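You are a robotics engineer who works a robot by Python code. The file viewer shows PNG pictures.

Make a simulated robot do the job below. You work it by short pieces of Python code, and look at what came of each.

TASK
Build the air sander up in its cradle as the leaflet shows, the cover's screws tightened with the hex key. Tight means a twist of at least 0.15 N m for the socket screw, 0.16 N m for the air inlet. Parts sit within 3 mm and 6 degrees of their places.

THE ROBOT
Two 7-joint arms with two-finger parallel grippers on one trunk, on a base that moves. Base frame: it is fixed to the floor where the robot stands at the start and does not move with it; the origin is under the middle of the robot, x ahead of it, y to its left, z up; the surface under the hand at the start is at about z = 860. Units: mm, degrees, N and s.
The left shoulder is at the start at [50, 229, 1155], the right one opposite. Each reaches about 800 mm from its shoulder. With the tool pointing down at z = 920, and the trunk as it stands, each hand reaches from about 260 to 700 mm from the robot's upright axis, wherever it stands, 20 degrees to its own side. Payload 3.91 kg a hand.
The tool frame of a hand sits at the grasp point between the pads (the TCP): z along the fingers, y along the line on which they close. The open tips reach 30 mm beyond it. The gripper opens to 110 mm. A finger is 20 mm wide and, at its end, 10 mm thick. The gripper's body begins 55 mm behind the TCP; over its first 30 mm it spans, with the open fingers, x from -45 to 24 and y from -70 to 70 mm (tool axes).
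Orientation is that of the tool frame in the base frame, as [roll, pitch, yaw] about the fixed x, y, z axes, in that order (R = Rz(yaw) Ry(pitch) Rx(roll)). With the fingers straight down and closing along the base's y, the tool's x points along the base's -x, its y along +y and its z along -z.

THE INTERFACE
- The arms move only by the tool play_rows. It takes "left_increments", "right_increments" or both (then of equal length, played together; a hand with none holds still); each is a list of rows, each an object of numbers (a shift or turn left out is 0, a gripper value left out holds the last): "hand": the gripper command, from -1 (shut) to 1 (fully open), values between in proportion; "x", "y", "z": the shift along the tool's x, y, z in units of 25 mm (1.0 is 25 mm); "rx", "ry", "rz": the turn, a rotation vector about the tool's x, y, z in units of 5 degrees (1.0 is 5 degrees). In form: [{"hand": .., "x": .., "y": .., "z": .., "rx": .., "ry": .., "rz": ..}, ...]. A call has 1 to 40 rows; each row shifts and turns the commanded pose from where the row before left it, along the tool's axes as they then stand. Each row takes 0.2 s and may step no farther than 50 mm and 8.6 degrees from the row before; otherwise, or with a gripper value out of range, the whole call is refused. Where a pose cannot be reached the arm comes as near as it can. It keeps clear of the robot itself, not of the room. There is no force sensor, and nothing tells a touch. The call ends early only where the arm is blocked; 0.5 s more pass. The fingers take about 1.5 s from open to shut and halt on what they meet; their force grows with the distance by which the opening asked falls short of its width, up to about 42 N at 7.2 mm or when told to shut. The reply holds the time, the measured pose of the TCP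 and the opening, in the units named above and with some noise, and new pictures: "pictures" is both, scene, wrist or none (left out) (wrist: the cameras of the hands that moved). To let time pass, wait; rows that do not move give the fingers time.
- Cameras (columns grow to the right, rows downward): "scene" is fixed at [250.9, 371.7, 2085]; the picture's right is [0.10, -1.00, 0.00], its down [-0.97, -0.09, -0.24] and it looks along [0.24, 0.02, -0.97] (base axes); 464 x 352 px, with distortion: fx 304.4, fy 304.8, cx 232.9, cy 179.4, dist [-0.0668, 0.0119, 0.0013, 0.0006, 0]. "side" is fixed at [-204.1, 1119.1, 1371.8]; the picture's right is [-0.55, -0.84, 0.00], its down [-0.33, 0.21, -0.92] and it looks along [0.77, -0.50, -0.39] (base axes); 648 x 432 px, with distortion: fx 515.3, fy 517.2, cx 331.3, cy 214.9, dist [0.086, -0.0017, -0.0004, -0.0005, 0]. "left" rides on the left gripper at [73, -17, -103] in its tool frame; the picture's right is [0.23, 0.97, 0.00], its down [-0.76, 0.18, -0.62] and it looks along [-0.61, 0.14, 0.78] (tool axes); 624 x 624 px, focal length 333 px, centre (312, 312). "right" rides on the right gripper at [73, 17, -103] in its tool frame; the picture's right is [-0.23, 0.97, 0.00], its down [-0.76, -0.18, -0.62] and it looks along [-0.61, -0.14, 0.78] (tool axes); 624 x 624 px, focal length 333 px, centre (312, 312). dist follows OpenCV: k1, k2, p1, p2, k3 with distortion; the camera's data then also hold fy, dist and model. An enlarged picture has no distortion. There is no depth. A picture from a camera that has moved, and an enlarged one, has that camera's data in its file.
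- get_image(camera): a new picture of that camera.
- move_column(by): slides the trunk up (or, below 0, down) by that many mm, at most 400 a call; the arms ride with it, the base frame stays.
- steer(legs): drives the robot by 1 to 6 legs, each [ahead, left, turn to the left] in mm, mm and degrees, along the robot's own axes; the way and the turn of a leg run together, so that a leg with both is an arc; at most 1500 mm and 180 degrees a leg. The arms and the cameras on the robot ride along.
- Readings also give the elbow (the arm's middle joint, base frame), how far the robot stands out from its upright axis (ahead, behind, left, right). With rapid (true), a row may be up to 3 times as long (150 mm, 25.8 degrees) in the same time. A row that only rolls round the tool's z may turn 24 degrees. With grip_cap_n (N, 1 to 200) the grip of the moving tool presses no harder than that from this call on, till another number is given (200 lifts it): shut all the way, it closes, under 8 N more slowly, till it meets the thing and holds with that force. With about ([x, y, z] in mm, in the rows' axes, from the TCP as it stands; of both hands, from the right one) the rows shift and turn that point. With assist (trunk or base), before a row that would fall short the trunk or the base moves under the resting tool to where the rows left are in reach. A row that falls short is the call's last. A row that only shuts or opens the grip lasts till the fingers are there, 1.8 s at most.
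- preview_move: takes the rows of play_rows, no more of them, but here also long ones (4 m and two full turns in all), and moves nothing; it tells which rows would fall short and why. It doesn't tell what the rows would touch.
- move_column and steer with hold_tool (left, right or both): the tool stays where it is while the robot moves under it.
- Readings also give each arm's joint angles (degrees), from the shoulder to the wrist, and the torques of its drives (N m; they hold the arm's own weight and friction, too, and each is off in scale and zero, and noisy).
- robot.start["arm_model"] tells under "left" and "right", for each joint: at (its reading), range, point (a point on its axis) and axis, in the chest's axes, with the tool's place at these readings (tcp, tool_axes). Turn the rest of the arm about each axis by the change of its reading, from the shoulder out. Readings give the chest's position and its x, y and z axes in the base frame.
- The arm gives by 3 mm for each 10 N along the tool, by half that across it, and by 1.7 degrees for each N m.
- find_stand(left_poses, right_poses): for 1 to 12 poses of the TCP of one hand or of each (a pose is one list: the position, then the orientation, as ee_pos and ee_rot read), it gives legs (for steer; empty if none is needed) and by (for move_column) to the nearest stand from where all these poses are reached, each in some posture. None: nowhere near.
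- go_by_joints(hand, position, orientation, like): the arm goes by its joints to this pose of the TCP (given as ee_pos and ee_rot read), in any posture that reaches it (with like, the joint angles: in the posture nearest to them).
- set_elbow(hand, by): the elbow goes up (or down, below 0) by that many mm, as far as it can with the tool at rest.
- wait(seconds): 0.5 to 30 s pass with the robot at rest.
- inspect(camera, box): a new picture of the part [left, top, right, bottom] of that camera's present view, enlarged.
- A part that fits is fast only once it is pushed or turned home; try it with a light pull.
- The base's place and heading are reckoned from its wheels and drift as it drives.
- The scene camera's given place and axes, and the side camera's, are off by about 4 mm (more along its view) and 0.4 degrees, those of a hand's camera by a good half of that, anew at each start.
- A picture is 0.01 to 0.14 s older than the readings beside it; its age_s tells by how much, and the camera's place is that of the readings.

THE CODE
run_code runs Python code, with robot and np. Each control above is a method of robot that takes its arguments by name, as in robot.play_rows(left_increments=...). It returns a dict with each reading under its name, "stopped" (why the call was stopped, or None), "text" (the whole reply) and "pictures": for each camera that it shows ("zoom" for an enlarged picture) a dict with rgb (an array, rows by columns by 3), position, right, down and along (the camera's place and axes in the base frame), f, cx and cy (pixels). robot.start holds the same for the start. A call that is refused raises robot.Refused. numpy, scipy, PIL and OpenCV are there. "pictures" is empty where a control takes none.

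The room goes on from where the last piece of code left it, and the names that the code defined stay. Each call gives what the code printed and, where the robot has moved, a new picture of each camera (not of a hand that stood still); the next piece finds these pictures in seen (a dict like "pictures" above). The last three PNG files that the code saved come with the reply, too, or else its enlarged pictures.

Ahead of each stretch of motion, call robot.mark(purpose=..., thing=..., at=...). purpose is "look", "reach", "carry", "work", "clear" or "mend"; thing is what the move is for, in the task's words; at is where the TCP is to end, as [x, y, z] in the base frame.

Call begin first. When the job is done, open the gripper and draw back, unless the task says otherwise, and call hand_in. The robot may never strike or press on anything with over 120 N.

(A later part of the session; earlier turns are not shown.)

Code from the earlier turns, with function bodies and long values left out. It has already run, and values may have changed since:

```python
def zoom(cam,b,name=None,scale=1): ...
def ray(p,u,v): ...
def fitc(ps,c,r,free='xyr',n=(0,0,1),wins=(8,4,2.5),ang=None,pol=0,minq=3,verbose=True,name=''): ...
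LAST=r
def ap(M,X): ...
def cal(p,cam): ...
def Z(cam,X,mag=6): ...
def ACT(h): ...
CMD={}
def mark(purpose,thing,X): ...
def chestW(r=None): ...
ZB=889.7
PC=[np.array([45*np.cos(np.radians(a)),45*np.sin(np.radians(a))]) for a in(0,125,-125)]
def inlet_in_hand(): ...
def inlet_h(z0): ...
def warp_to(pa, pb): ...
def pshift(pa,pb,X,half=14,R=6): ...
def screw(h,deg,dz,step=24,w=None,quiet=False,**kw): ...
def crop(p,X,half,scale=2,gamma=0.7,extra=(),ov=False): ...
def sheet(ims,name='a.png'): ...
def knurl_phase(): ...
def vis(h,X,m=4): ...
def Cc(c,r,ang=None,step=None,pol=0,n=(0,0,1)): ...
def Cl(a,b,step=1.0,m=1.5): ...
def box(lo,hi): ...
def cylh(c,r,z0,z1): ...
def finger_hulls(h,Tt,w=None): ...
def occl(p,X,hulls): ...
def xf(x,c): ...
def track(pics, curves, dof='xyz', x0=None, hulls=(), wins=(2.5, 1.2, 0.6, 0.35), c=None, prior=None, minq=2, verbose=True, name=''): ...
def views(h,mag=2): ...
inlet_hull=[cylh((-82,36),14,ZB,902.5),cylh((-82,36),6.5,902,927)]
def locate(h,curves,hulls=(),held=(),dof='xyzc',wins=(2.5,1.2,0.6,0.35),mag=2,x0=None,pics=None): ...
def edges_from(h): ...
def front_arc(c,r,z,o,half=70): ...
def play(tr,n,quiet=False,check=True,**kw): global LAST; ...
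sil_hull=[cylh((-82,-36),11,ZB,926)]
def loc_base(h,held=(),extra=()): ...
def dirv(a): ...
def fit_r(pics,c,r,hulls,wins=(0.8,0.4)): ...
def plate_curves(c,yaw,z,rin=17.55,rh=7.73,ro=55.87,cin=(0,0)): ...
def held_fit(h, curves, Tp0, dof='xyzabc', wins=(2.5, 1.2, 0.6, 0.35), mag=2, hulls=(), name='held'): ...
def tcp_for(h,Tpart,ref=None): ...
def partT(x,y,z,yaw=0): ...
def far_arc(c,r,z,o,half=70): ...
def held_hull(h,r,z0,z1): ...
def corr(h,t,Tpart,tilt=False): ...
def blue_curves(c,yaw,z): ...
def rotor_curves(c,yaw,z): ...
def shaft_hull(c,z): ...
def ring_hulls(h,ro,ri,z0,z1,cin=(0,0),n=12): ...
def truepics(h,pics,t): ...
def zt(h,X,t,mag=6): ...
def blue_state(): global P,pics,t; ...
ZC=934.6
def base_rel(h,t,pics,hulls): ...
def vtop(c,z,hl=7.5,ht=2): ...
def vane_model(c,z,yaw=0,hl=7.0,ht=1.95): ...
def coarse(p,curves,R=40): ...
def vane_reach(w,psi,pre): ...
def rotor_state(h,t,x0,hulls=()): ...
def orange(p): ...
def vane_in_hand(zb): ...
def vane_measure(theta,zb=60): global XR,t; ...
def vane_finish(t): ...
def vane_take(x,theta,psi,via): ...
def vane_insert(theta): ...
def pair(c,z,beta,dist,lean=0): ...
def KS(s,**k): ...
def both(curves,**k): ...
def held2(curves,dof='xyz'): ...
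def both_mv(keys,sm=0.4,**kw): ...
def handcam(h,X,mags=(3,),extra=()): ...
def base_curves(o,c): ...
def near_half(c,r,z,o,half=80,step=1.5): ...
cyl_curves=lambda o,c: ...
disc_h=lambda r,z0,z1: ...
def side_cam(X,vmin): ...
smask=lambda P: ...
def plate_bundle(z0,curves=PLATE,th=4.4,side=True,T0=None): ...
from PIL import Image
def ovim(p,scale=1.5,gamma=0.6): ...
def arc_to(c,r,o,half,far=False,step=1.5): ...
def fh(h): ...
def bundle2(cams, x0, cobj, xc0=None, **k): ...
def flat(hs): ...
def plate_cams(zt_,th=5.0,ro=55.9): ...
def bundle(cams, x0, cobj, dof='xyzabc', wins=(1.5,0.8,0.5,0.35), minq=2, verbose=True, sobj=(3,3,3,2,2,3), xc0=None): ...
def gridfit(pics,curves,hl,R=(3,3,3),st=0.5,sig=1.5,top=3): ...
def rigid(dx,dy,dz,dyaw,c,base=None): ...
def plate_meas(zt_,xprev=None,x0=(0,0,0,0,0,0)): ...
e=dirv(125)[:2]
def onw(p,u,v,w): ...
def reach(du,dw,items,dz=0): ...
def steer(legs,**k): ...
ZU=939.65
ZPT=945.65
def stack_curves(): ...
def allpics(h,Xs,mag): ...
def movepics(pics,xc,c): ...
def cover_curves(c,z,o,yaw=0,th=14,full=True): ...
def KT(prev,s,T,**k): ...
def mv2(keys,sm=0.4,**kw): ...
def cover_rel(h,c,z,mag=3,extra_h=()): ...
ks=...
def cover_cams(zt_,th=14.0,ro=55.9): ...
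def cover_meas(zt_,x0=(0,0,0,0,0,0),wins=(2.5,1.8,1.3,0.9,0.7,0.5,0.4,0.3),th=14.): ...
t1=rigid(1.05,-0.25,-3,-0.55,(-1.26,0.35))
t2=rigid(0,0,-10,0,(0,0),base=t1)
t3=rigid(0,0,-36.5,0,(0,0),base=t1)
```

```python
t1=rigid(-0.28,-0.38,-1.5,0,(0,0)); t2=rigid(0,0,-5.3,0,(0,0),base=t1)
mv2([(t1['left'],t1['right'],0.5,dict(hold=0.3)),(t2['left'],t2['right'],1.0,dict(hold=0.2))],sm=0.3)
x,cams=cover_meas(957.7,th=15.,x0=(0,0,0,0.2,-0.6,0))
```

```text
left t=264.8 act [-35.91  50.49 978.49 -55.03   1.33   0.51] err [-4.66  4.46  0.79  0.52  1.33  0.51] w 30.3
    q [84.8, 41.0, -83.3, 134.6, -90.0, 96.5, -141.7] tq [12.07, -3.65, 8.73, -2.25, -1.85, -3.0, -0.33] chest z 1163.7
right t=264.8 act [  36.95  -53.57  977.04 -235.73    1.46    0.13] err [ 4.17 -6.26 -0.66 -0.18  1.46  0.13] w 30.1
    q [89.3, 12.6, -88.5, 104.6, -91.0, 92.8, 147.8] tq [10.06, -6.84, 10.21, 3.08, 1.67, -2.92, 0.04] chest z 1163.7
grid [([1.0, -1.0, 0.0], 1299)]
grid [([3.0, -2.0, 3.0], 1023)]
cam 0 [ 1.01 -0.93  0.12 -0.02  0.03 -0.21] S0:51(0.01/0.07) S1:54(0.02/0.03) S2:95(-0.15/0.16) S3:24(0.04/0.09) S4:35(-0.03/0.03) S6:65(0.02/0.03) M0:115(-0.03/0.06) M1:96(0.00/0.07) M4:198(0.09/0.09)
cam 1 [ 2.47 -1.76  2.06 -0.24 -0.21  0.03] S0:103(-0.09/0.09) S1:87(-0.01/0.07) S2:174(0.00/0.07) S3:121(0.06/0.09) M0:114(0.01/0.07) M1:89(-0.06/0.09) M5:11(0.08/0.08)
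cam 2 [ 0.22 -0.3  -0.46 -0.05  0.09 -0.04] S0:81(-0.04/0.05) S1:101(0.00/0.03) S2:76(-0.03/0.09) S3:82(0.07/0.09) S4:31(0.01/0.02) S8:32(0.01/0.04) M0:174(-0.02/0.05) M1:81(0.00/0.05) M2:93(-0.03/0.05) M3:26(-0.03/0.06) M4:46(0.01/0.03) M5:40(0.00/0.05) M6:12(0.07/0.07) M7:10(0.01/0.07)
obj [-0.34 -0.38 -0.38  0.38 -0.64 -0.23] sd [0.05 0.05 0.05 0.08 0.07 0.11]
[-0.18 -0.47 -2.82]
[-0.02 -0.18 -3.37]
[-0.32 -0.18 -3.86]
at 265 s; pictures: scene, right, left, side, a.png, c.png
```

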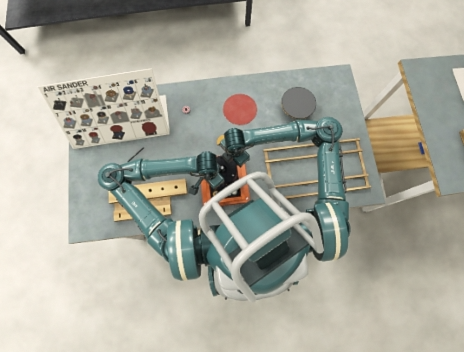

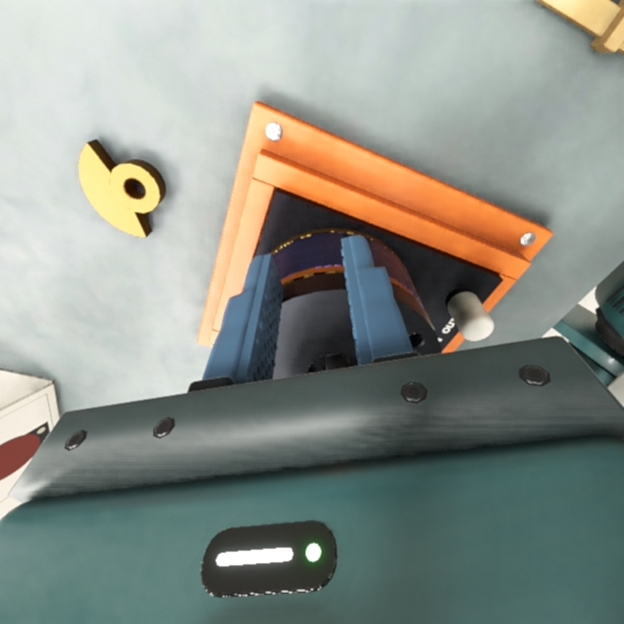

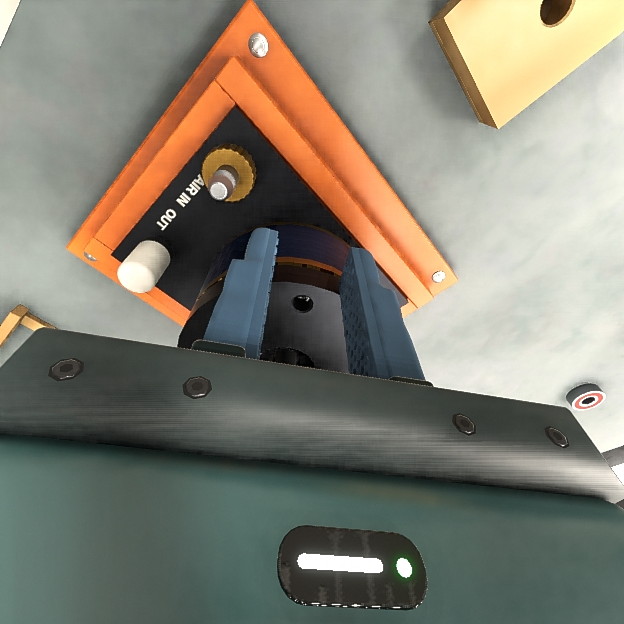

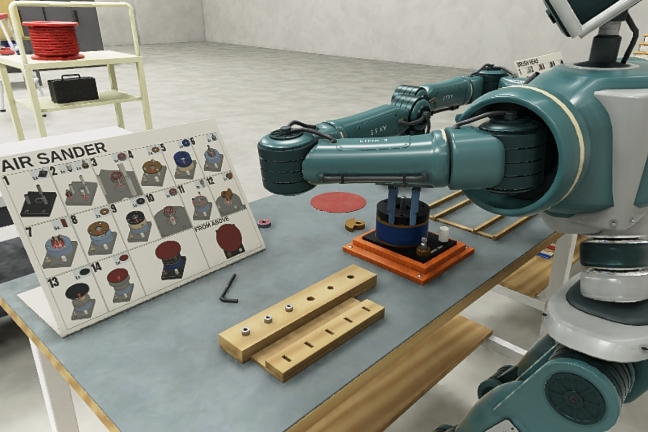

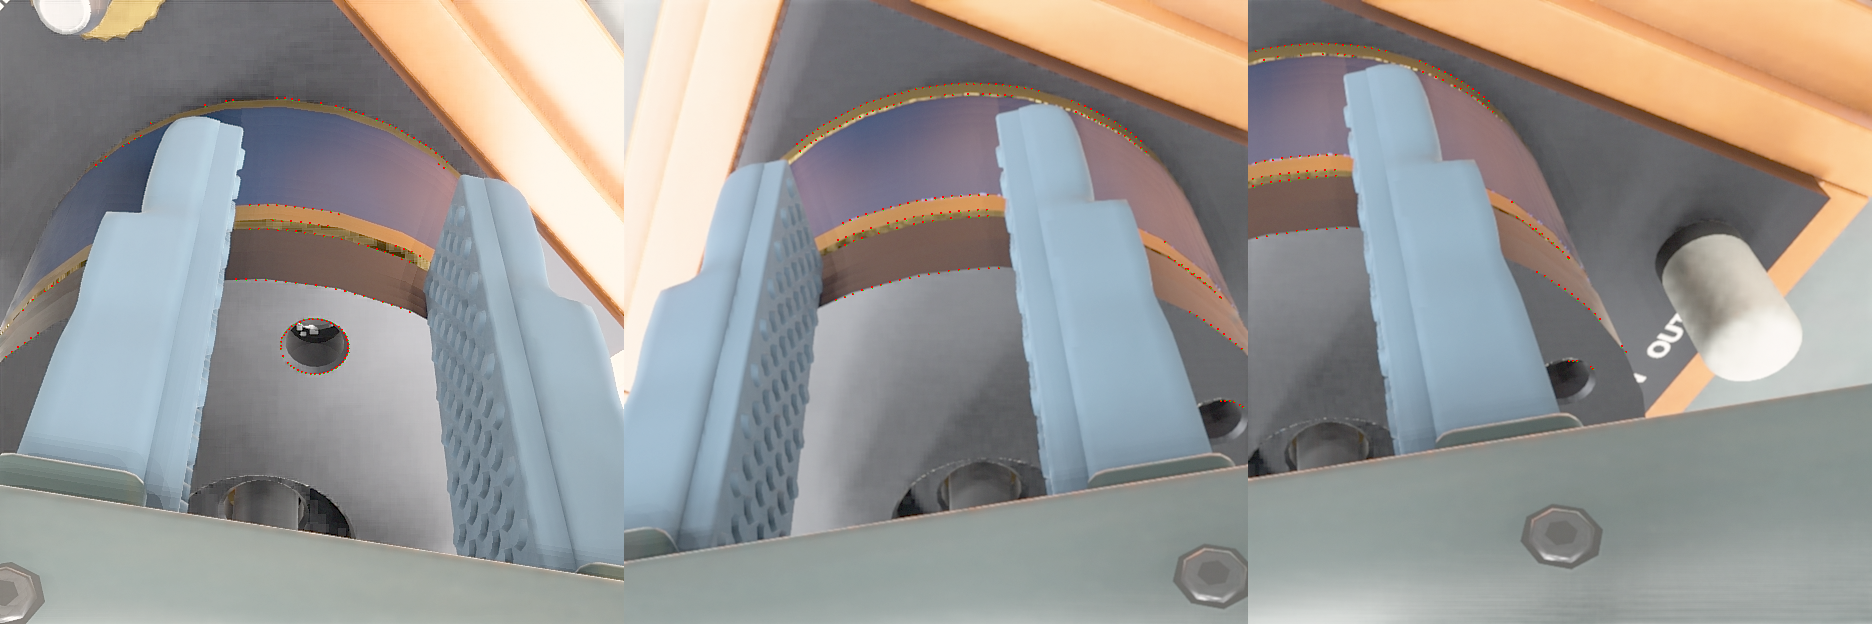

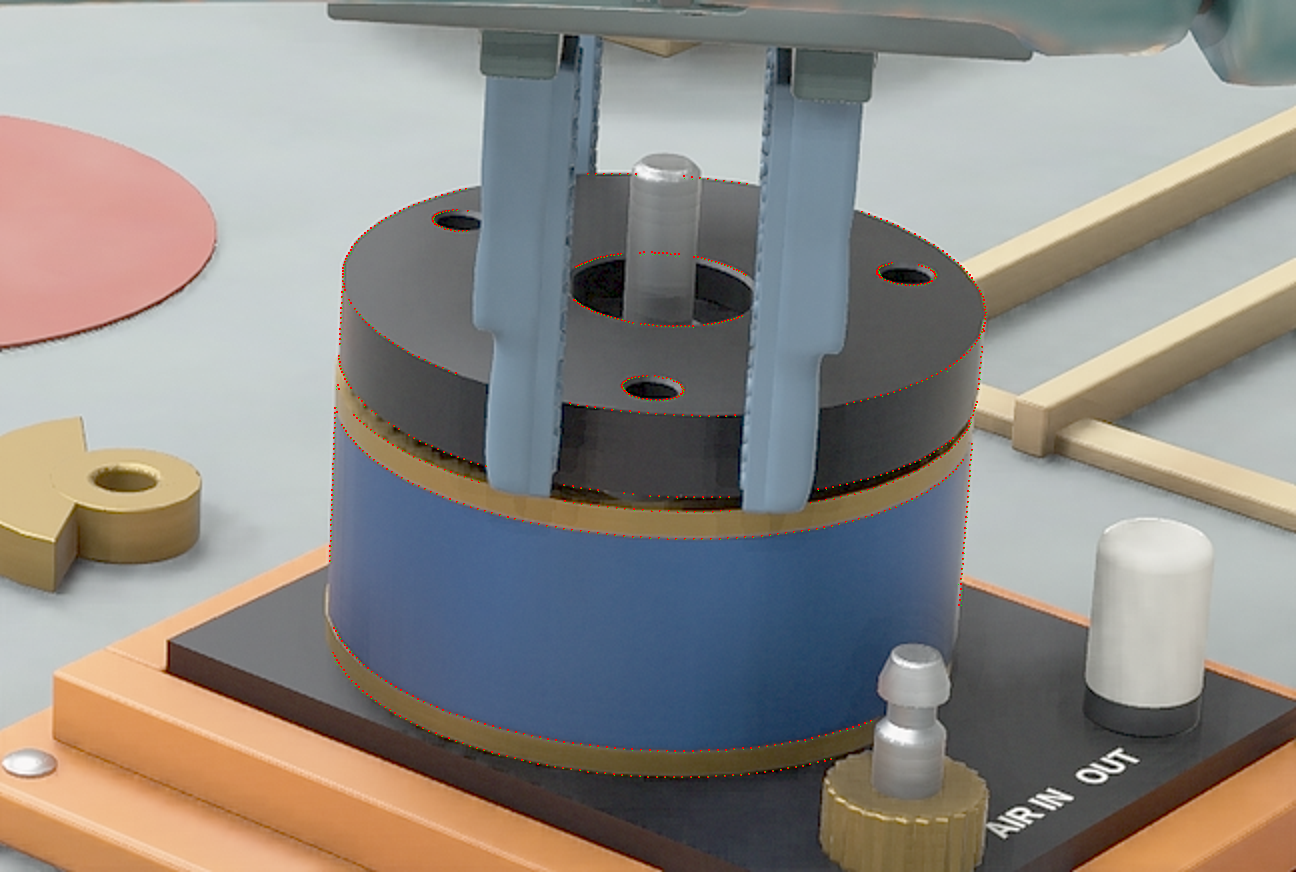

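```python
t1=rigid(0.2,0.2,-4.2,0.15,(0,0))
mark('carry','cover',t1['left'][:3])
mv2([(t1['left'],t1['right'],0.8,dict(hold=0.3))],sm=0.3)
tl2=t1['left'].copy(); tr2=t1['right'].copy(); tl2[:2]+=13*e; tr2[:2]-=13*e; tl2[2]+=1.5; tr2[2]+=1.5
mark('clear','cover',tl2[:3])
mv2([(tl2,tr2,0.8)],sm=0.3)
x,cams=cover_meas(954.65,th=15.)
```

```text
left t=266.2 act [-37.06  50.84 975.93 -54.97   1.39   0.54] err [-5.89  4.69  2.43  0.43  1.39  0.54] w 30.3
    q [84.4, 41.2, -83.6, 134.6, -90.7, 96.3, -141.8] tq [10.91, -3.44, 7.89, -2.06, -1.86, -3.46, -0.34] chest z 1163.9
right t=266.2 act [  37.65  -53.32  974.41 -235.67    1.62    0.23] err [ 4.55 -6.29  0.91 -0.27  1.62  0.23] w 30.2
    q [89.1, 12.4, -88.8, 104.2, -91.2, 92.7, 147.6] tq [9.6, -8.85, 9.77, 2.97, 1.84, -3.59, -0.04] chest z 1163.9
left t=267.9 act [-40.81  57.81 976.31 -55.48  -0.08   0.38] err [-2.18  1.01  1.31 -0.08 -0.08  0.38] w 30.2
    q [86.3, 43.8, -84.3, 137.0, -89.9, 94.3, -142.5] tq [9.32, 0.36, 4.99, -0.26, 0.07, 0.0, -0.08] chest z 1160.3
right t=267.9 act [  42.19  -58.27  975.14 -235.25    0.3    -0.07] err [ 1.63 -0.59  0.14  0.15  0.3  -0.07] w 29.6
    q [89.8, 14.1, -88.5, 104.6, -90.1, 91.6, 145.8] tq [12.01, -1.04, 7.19, -0.1, 0.0, 0.09, 0.0] chest z 1160.3
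grid [([0.5, -0.5, 1.0], 827)]
grid [([3.0, -1.5, 1.0], 669)]
cam 0 [ 0.71 -1.01  0.11 -0.02  0.1  -0.17] S1:55(-0.01/0.06) S2:78(-0.13/0.13) S4:40(-0.02/0.02) S6:66(0.05/0.06) M0:105(-0.01/0.06) M1:105(-0.04/0.07) M4:220(0.08/0.08)
cam 1 [ 3.13 -1.68  1.82 -0.27 -0.3   0.03] S0:82(-0.10/0.10) S1:83(-0.02/0.07) S2:134(0.03/0.07) S3:92(0.05/0.08) S5:13(-0.01/0.02) M0:109(0.09/0.10) M1:99(-0.10/0.11)
cam 2 [ 0.22 -0.33 -0.52 -0.03  0.08  0.05] S0:78(-0.04/0.05) S1:83(0.00/0.04) S2:76(-0.03/0.09) S3:82(0.07/0.08) S4:31(-0.00/0.02) S8:32(0.00/0.03) M0:173(-0.01/0.05) M1:94(-0.04/0.06) M2:93(-0.02/0.04) M3:25(-0.01/0.05) M4:46(0.02/0.03) M5:36(-0.01/0.05) M6:12(0.09/0.09) M7:11(0.08/0.09)
obj [-0.01  0.2  -0.    0.01  0.01 -0.27] sd [0.06 0.06 0.05 0.08 0.07 0.12]
[-0.01 -0.01 -6.01]
[ 0.16  0.32 -5.99]
[-0.18  0.32 -6.  ]
at 268 s; pictures: scene, right, left, side, a.png, c.png
```

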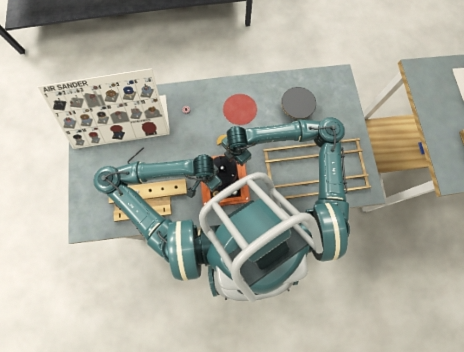

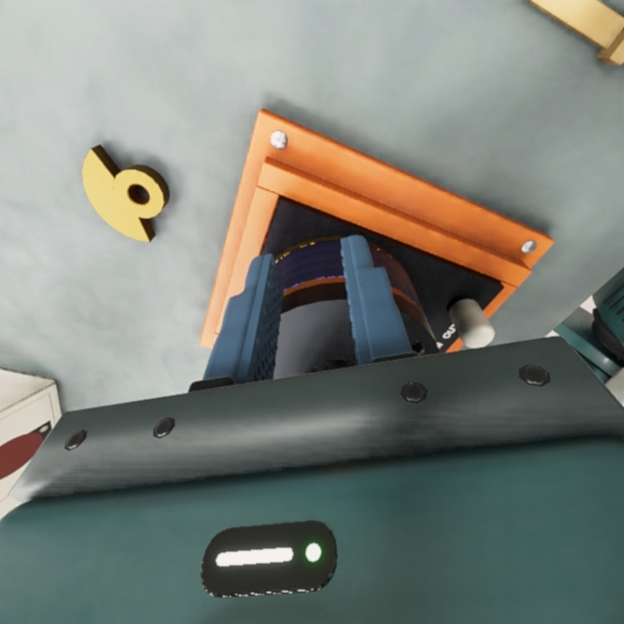

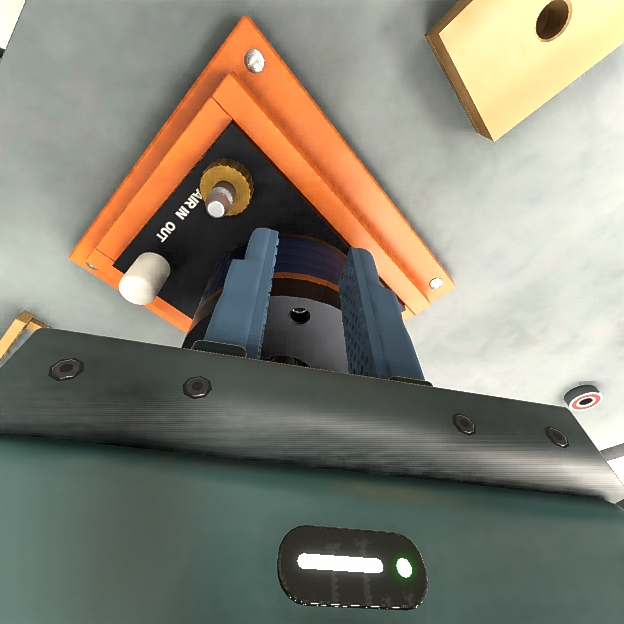

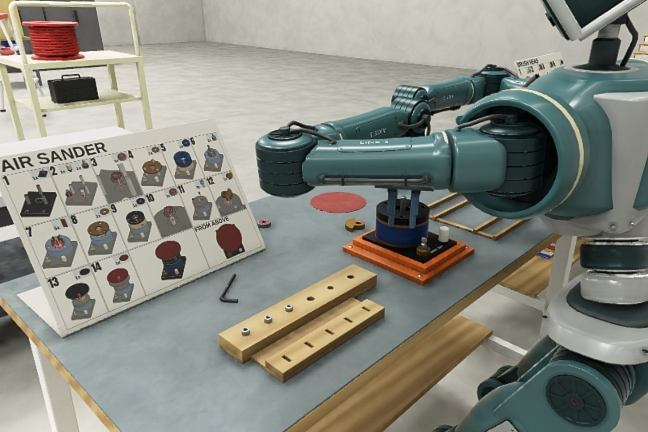

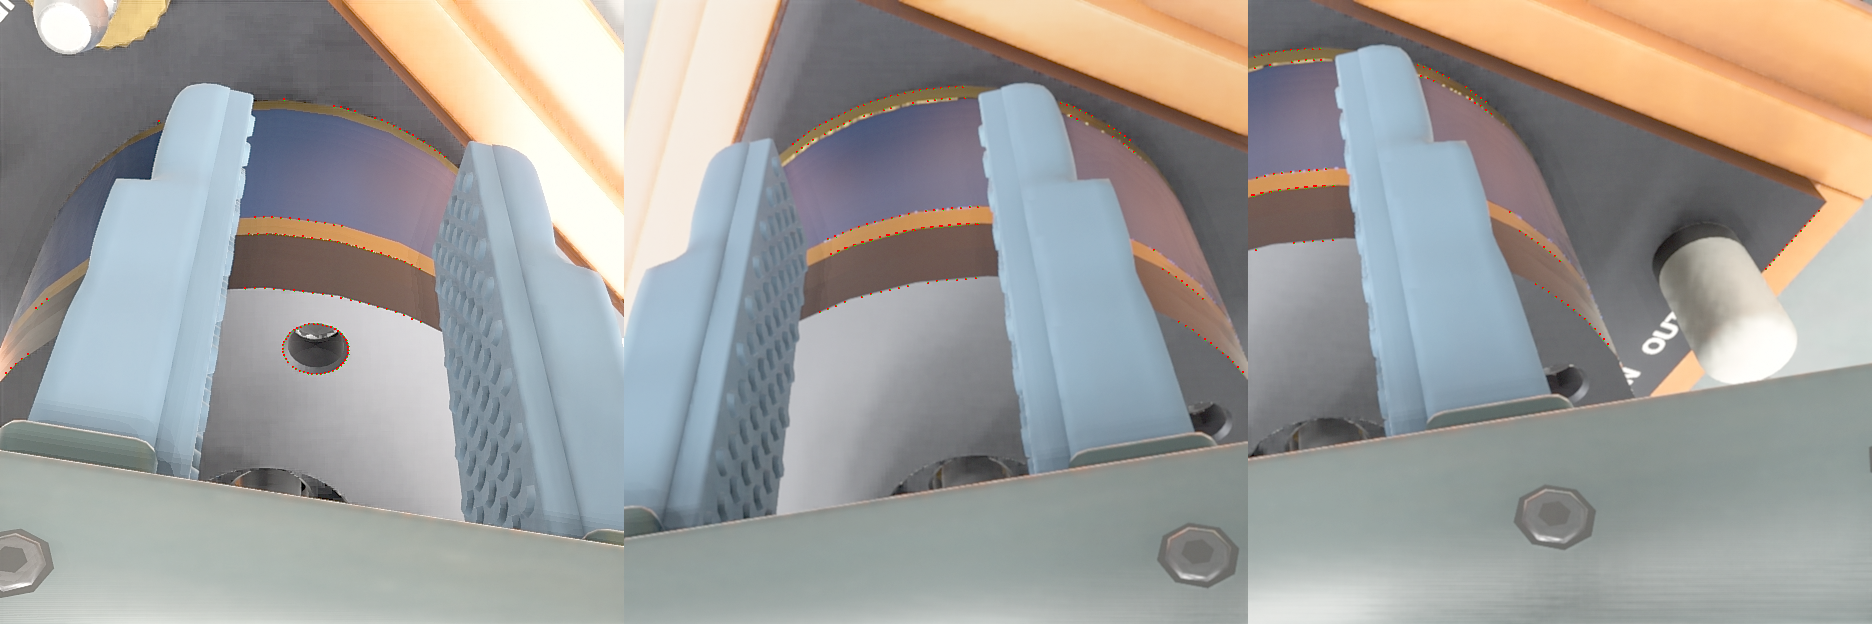

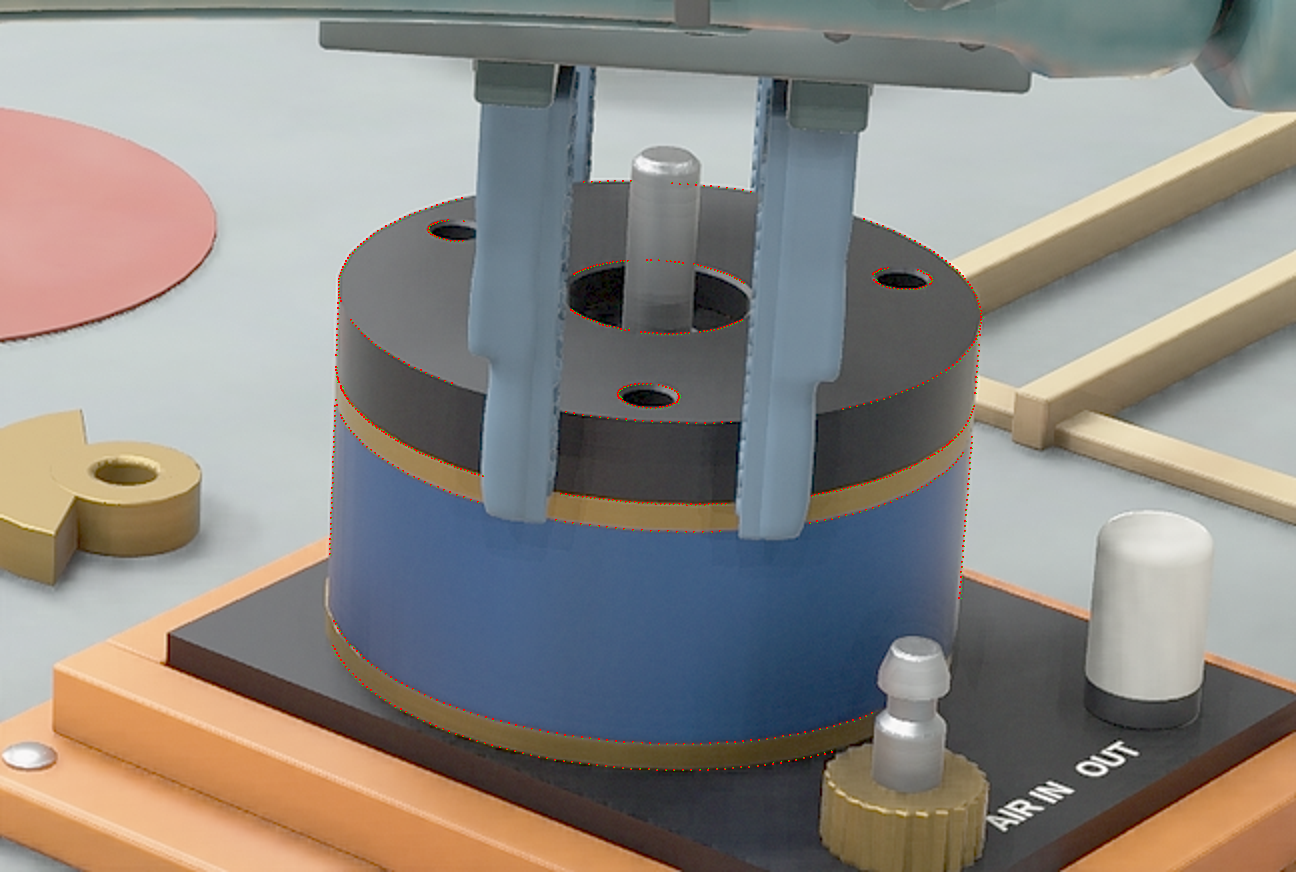

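```python
p=zoom('side',[100,180,208,252]); Image.fromarray(p['rgb']).resize((1620,1080),Image.LANCZOS).save('a.png')
p=zoom('side',[165,165,273,237]); Image.fromarray(p['rgb']).resize((1620,1080),Image.LANCZOS).save('b.png')
p=zoom('side',[150,212,258,284]); Image.fromarray(p['rgb']).resize((1620,1080),Image.LANCZOS).save('c.png')
```

```text
at 268 s; pictures: a.png, b.png, c.png
```

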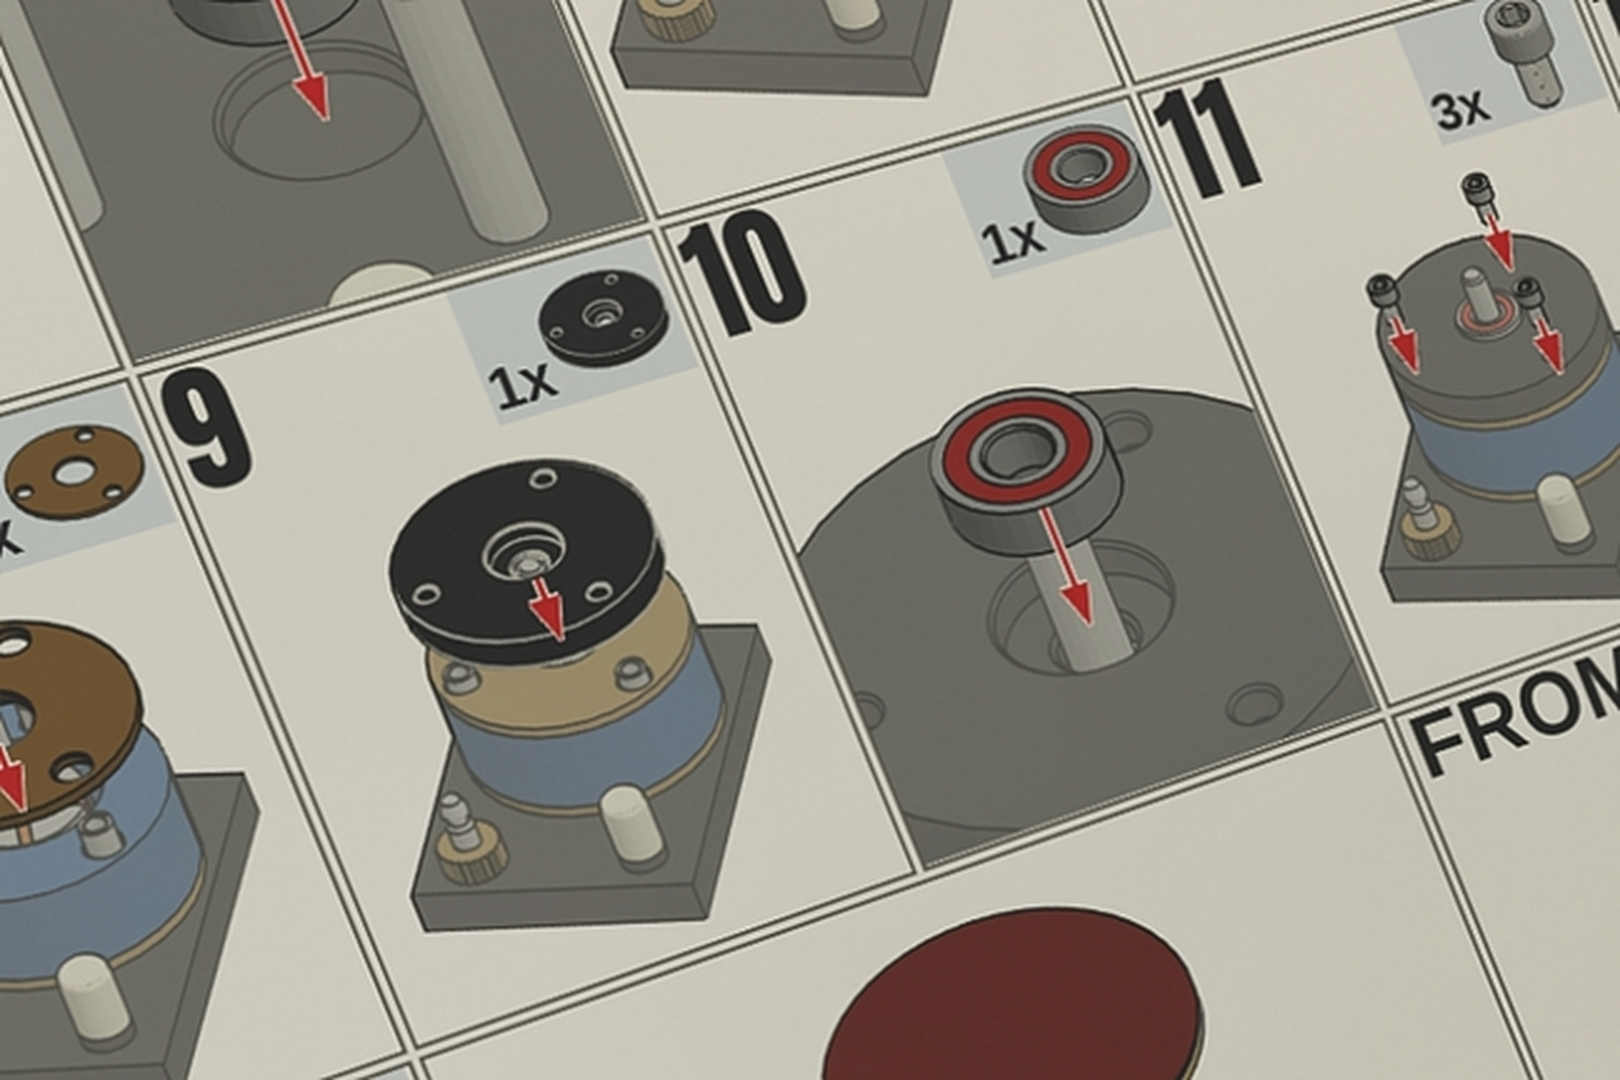

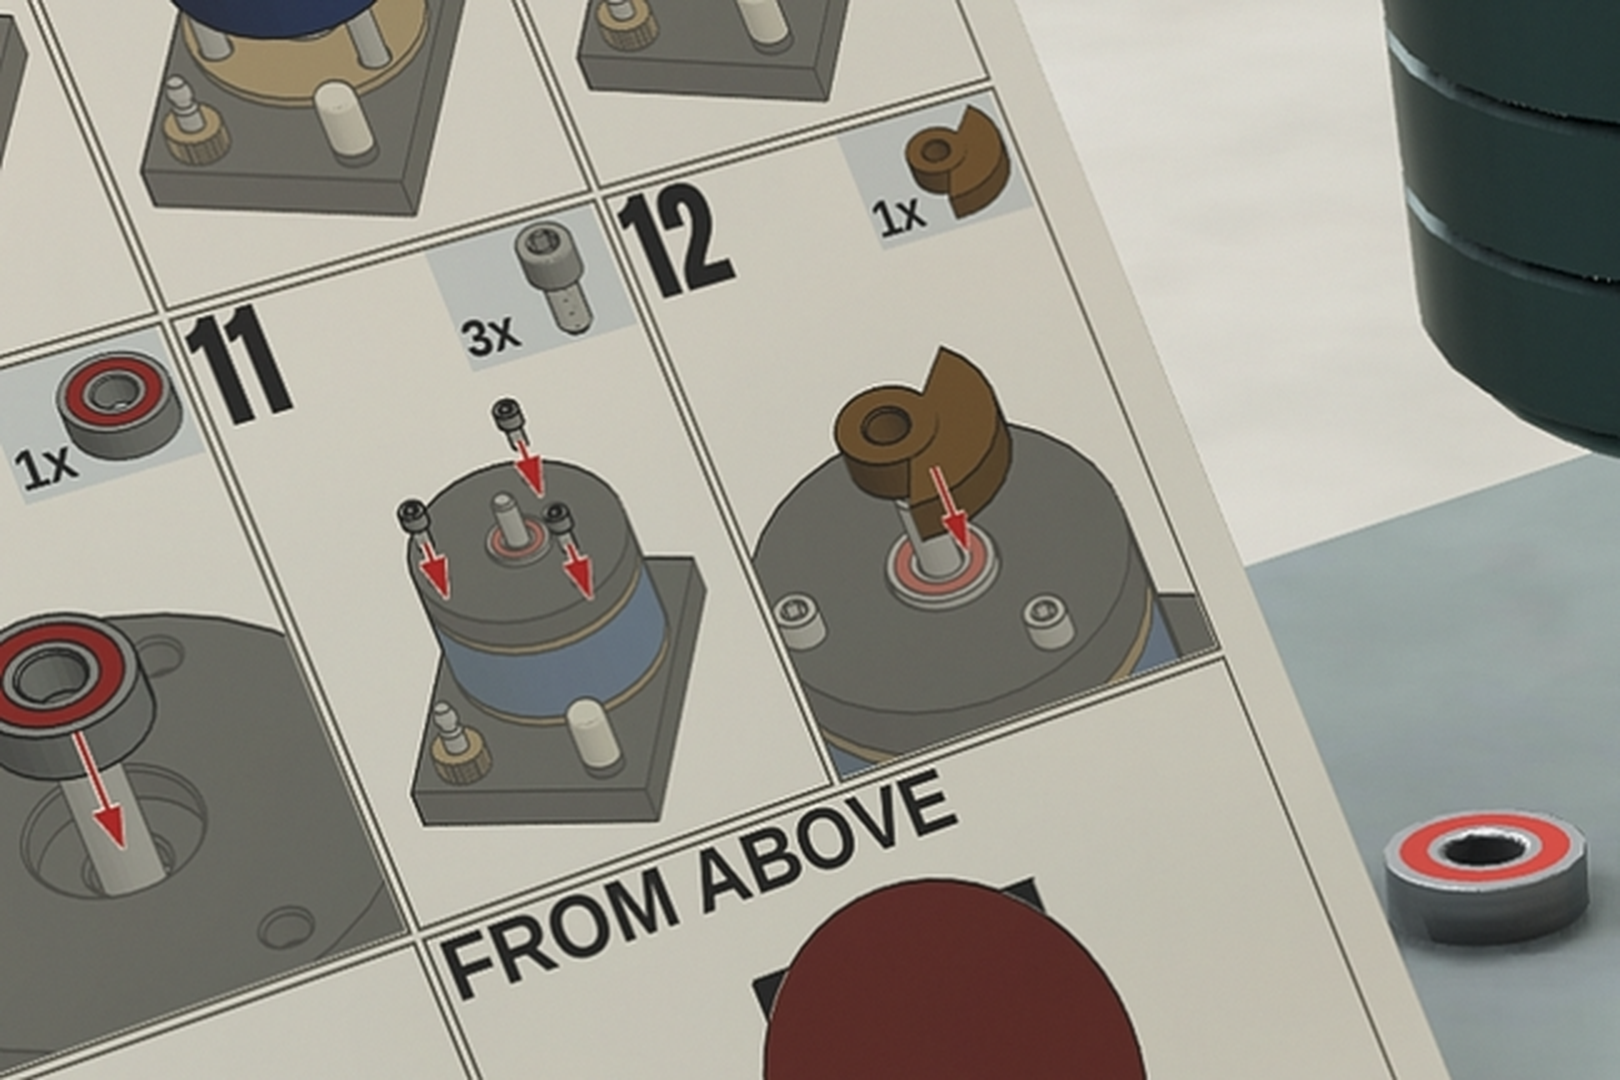

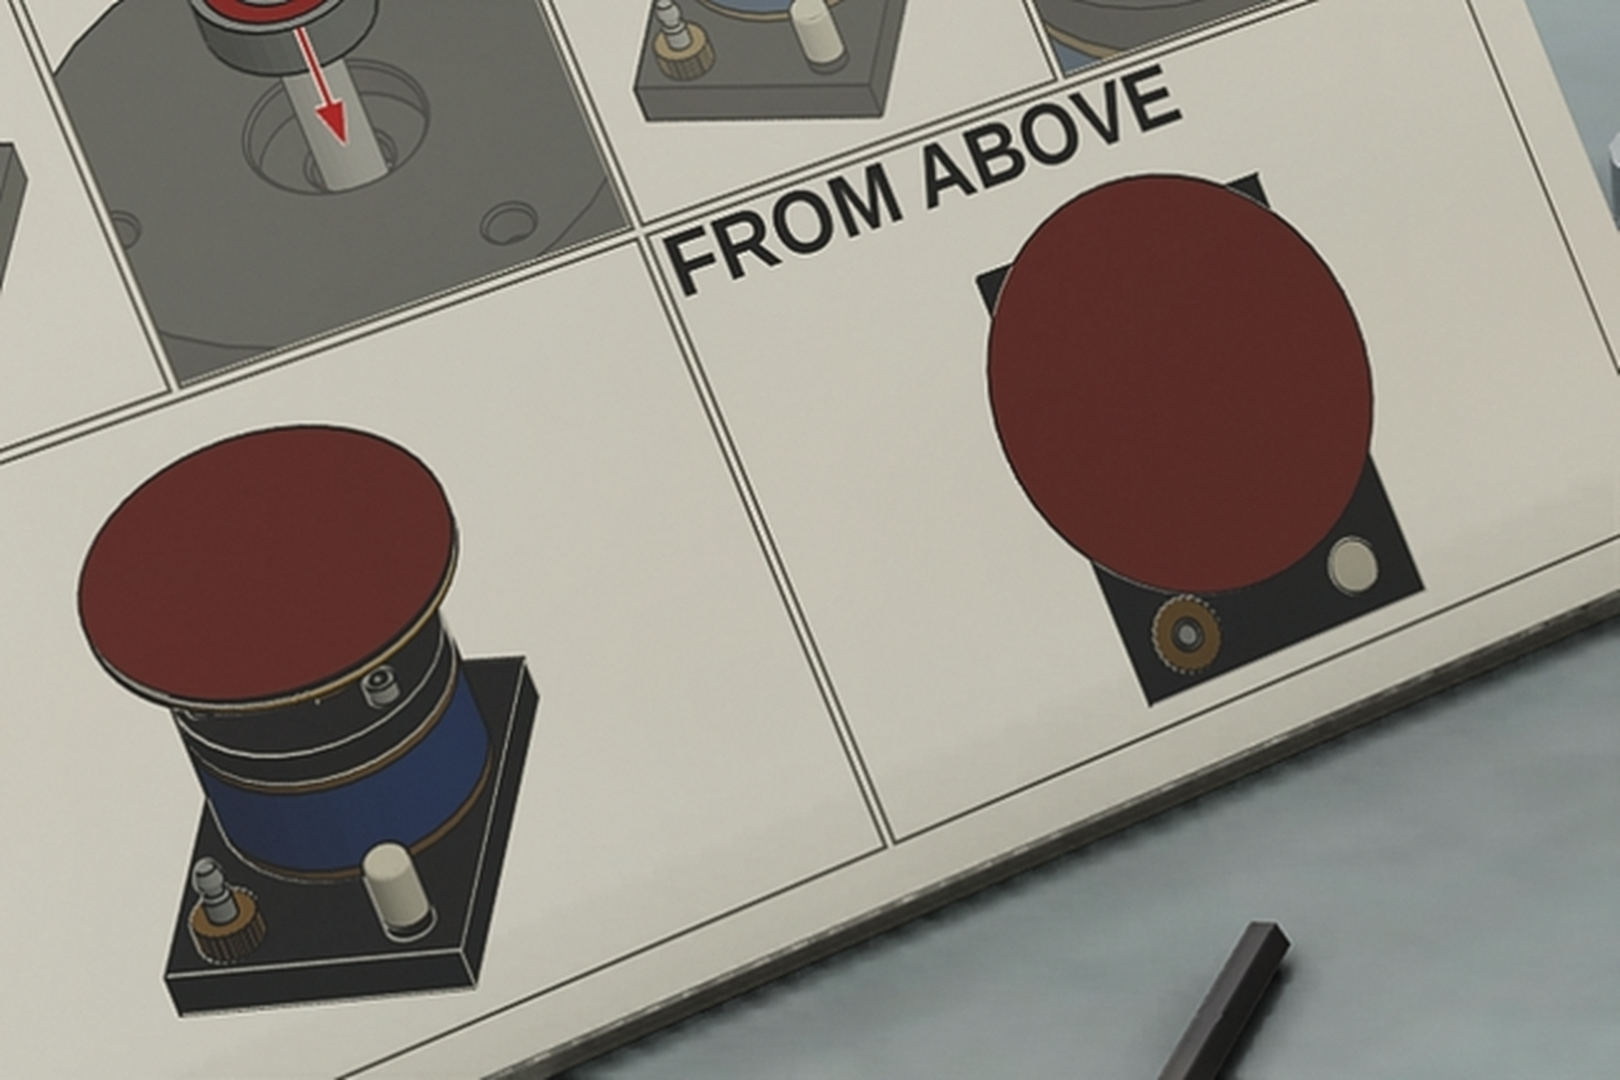

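```python
pS=cal(zoom('scene',[110,50,230,141]),'scene'); pD=cal(zoom('side',[150,105,390,265]),'side')
Image.fromarray(pS['rgb']).resize((pS['rgb'].shape[1]*2,pS['rgb'].shape[0]*2),Image.LANCZOS).save('a.png')
Image.fromarray(pD['rgb']).resize((pD['rgb'].shape[1]*2,pD['rgb'].shape[0]*2),Image.LANCZOS).save('b.png')
print(pS['rgb'].shape,pD['rgb'].shape)
```

```text
(354, 464, 3) (436, 648, 3)
at 268 s; pictures: a.png, b.png
```

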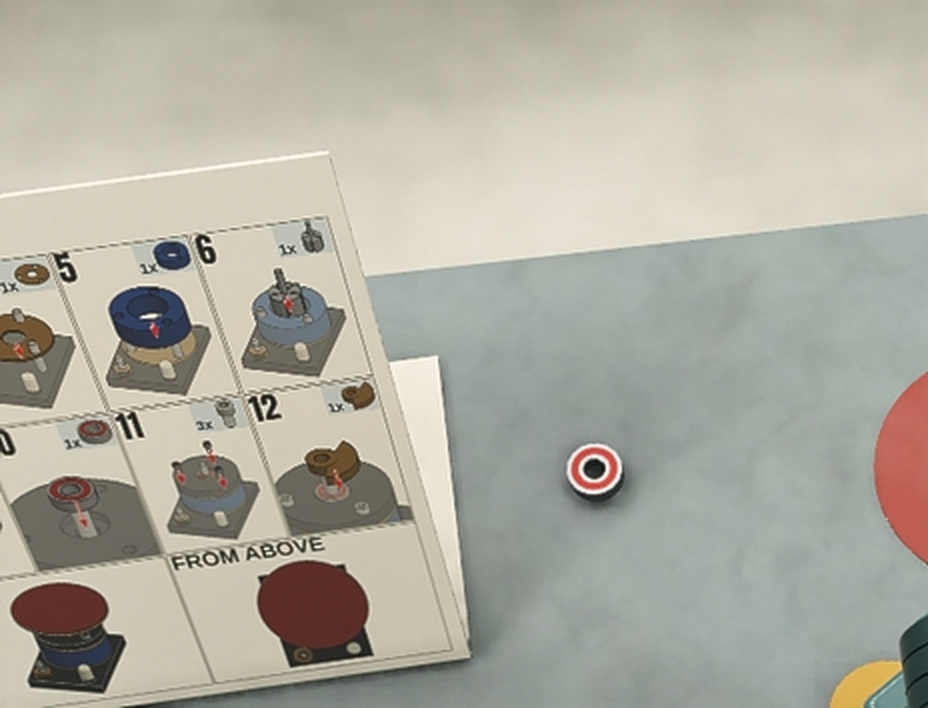

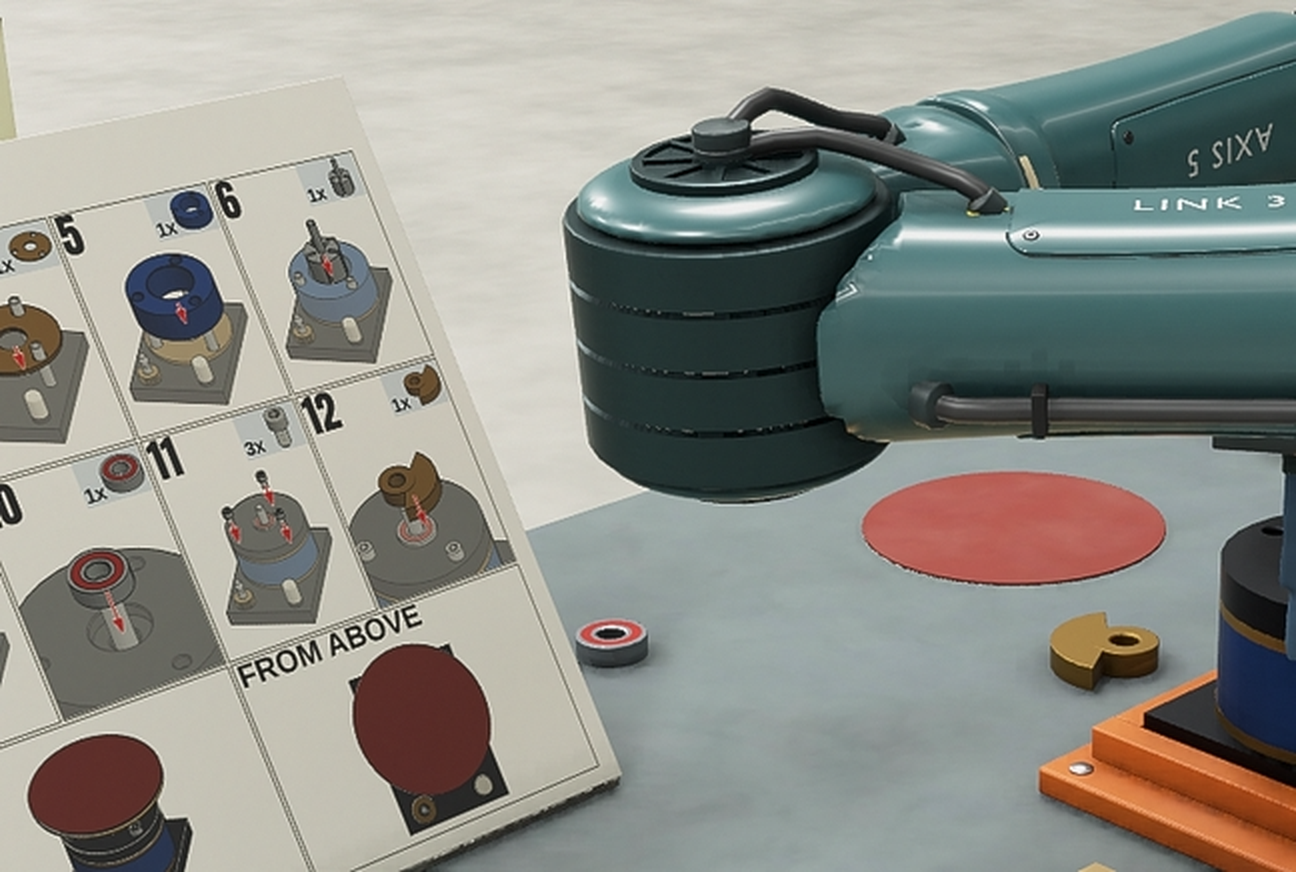

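```python
def tri2(*obs):
    A=np.zeros((3,3)); b=np.zeros(3); R_=[]
    for p,u,v in obs:
        rr_=ray(p,u,v); o,d=rr_ if isinstance(rr_,tuple) else (np.array(p['position']),rr_)
        d=d/np.linalg.norm(d); P_=np.eye(3)-np.outer(d,d); A+=P_; b+=P_@o; R_.append((o,P_))
    X=np.linalg.solve(A,b); return X,[round(float(np.linalg.norm(P_@(X-o))),2) for o,P_ in R_]
print('top',tri2((pS,329/2,153/2),(pD,343/2,76/2)))
print('bot',tri2((pS,471/2,655/2),(pD,620/2,777/2)))
print('brg',tri2((pS,594/2,468/2),(pD,611/2,633/2)))
Cw0=chestW(); qL=np.array(LAST['left_joint angles']); qR=np.array(LAST['right_joint angles'])
reach(0,0,[('b','left',[313.2,125.9,893,90,0,0]),('b','left',[313.2,125.9,935,90,0,0]),('b','left',[313.2,125.9,893,90,0,5]),('b','left',[313.2,125.9,893,90,0,-5])])
```

```text
top (array([ 358.333,  209.879, 1121.982]), [0.3, 0.3])
bot (array([210.182, 206.072, 861.209]), [0.35, 0.35])
brg (array([313.681, 125.991, 867.27 ]), [0.22, 0.22])
   b left [ 82.  11. -87.  28. -95.  84. -73.] err 0.0 [  23.  195. 1117.]
   b left [ 86.  13. -86.  32. -95.  88. -71.] err 0.0 [  23.  205. 1137.]
   b left [ 83.   1. -92.   8. -88.  87. -83.] err 4.6 [  25.  141. 1120.]
   b left [ 81.  17. -86.  41. -99.  80. -66.] err 0.0 [  16.  229. 1113.]
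at 268 s; pictures: none, as the robot has not moved
```

```python
BR=np.array([313.5,126.0])
mark('reach','bearing',[*BR,912])
l0=CMD['left'].copy(); r0=CMD['right'].copy()
kl1=np.array([l0[0]-3,l0[1]+8,1024,-55,0,0]); kr1=np.array([r0[0]+6,r0[1]-12,1026,-235,0,0])
kl2=np.array([70,105,1025,10,0,0]); kr2=np.array([70,-190,1045,-215,0,0])
kl3=np.array([230,115,985,90,0,0]); kr3=np.array([70,-250,1045,-200,0,0])
kl4=np.array([*BR,935,90,0,0]); kl5=np.array([*BR,910,90,0,0])
mv2([(kl1,kr1,0.6),(kl2,kr2,1.8,dict(wl=50)),(kl3,kr3,2.1),(kl4,None,0.8),(kl5,None,0.5,dict(hold=0.4))],sm=0.5)
def brg_curves(c,zb):
    return [Cc((*c,zb+9.2),13.45),Cc((*c,zb+9.2),8.6)]
p=Z('left',np.array([*BR,867.]),5)
fitc([p],np.array([*BR,867.2]),13.45,free='xyr',wins=(25,12,5,2.5),pol=0)
sheet([ovim(p,1.3,0.8)],'a.png')
```

```text
left t=274.7 act [312.61 126.87 912.86  90.29   0.05  -0.26] err [-0.89  0.87  2.86  0.29  0.05 -0.26] w 50.2
    q [84.4, 12.3, -87.7, 30.8, -93.8, 85.7, -71.3] tq [17.38, -0.49, 3.22, 0.1, 0.07, -0.05, -0.07] chest z 1155.8
right t=274.7 act [  70.76 -249.72 1047.2  -199.9     0.19   -0.17] err [ 0.76  0.28  2.2   0.1   0.19 -0.17] w 29.6
    q [93.5, 47.2, -78.7, 114.3, -82.2, 101.4, 88.2] tq [10.77, -0.15, 6.46, -0.51, 0.02, 0.0, 0.07] chest z 1155.8
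 c [314.57 124.36 867.2 ] dia 26.83 n 120 med 0.15 in 1.00
at 275 s; pictures: scene, right, left, side, a.png
```

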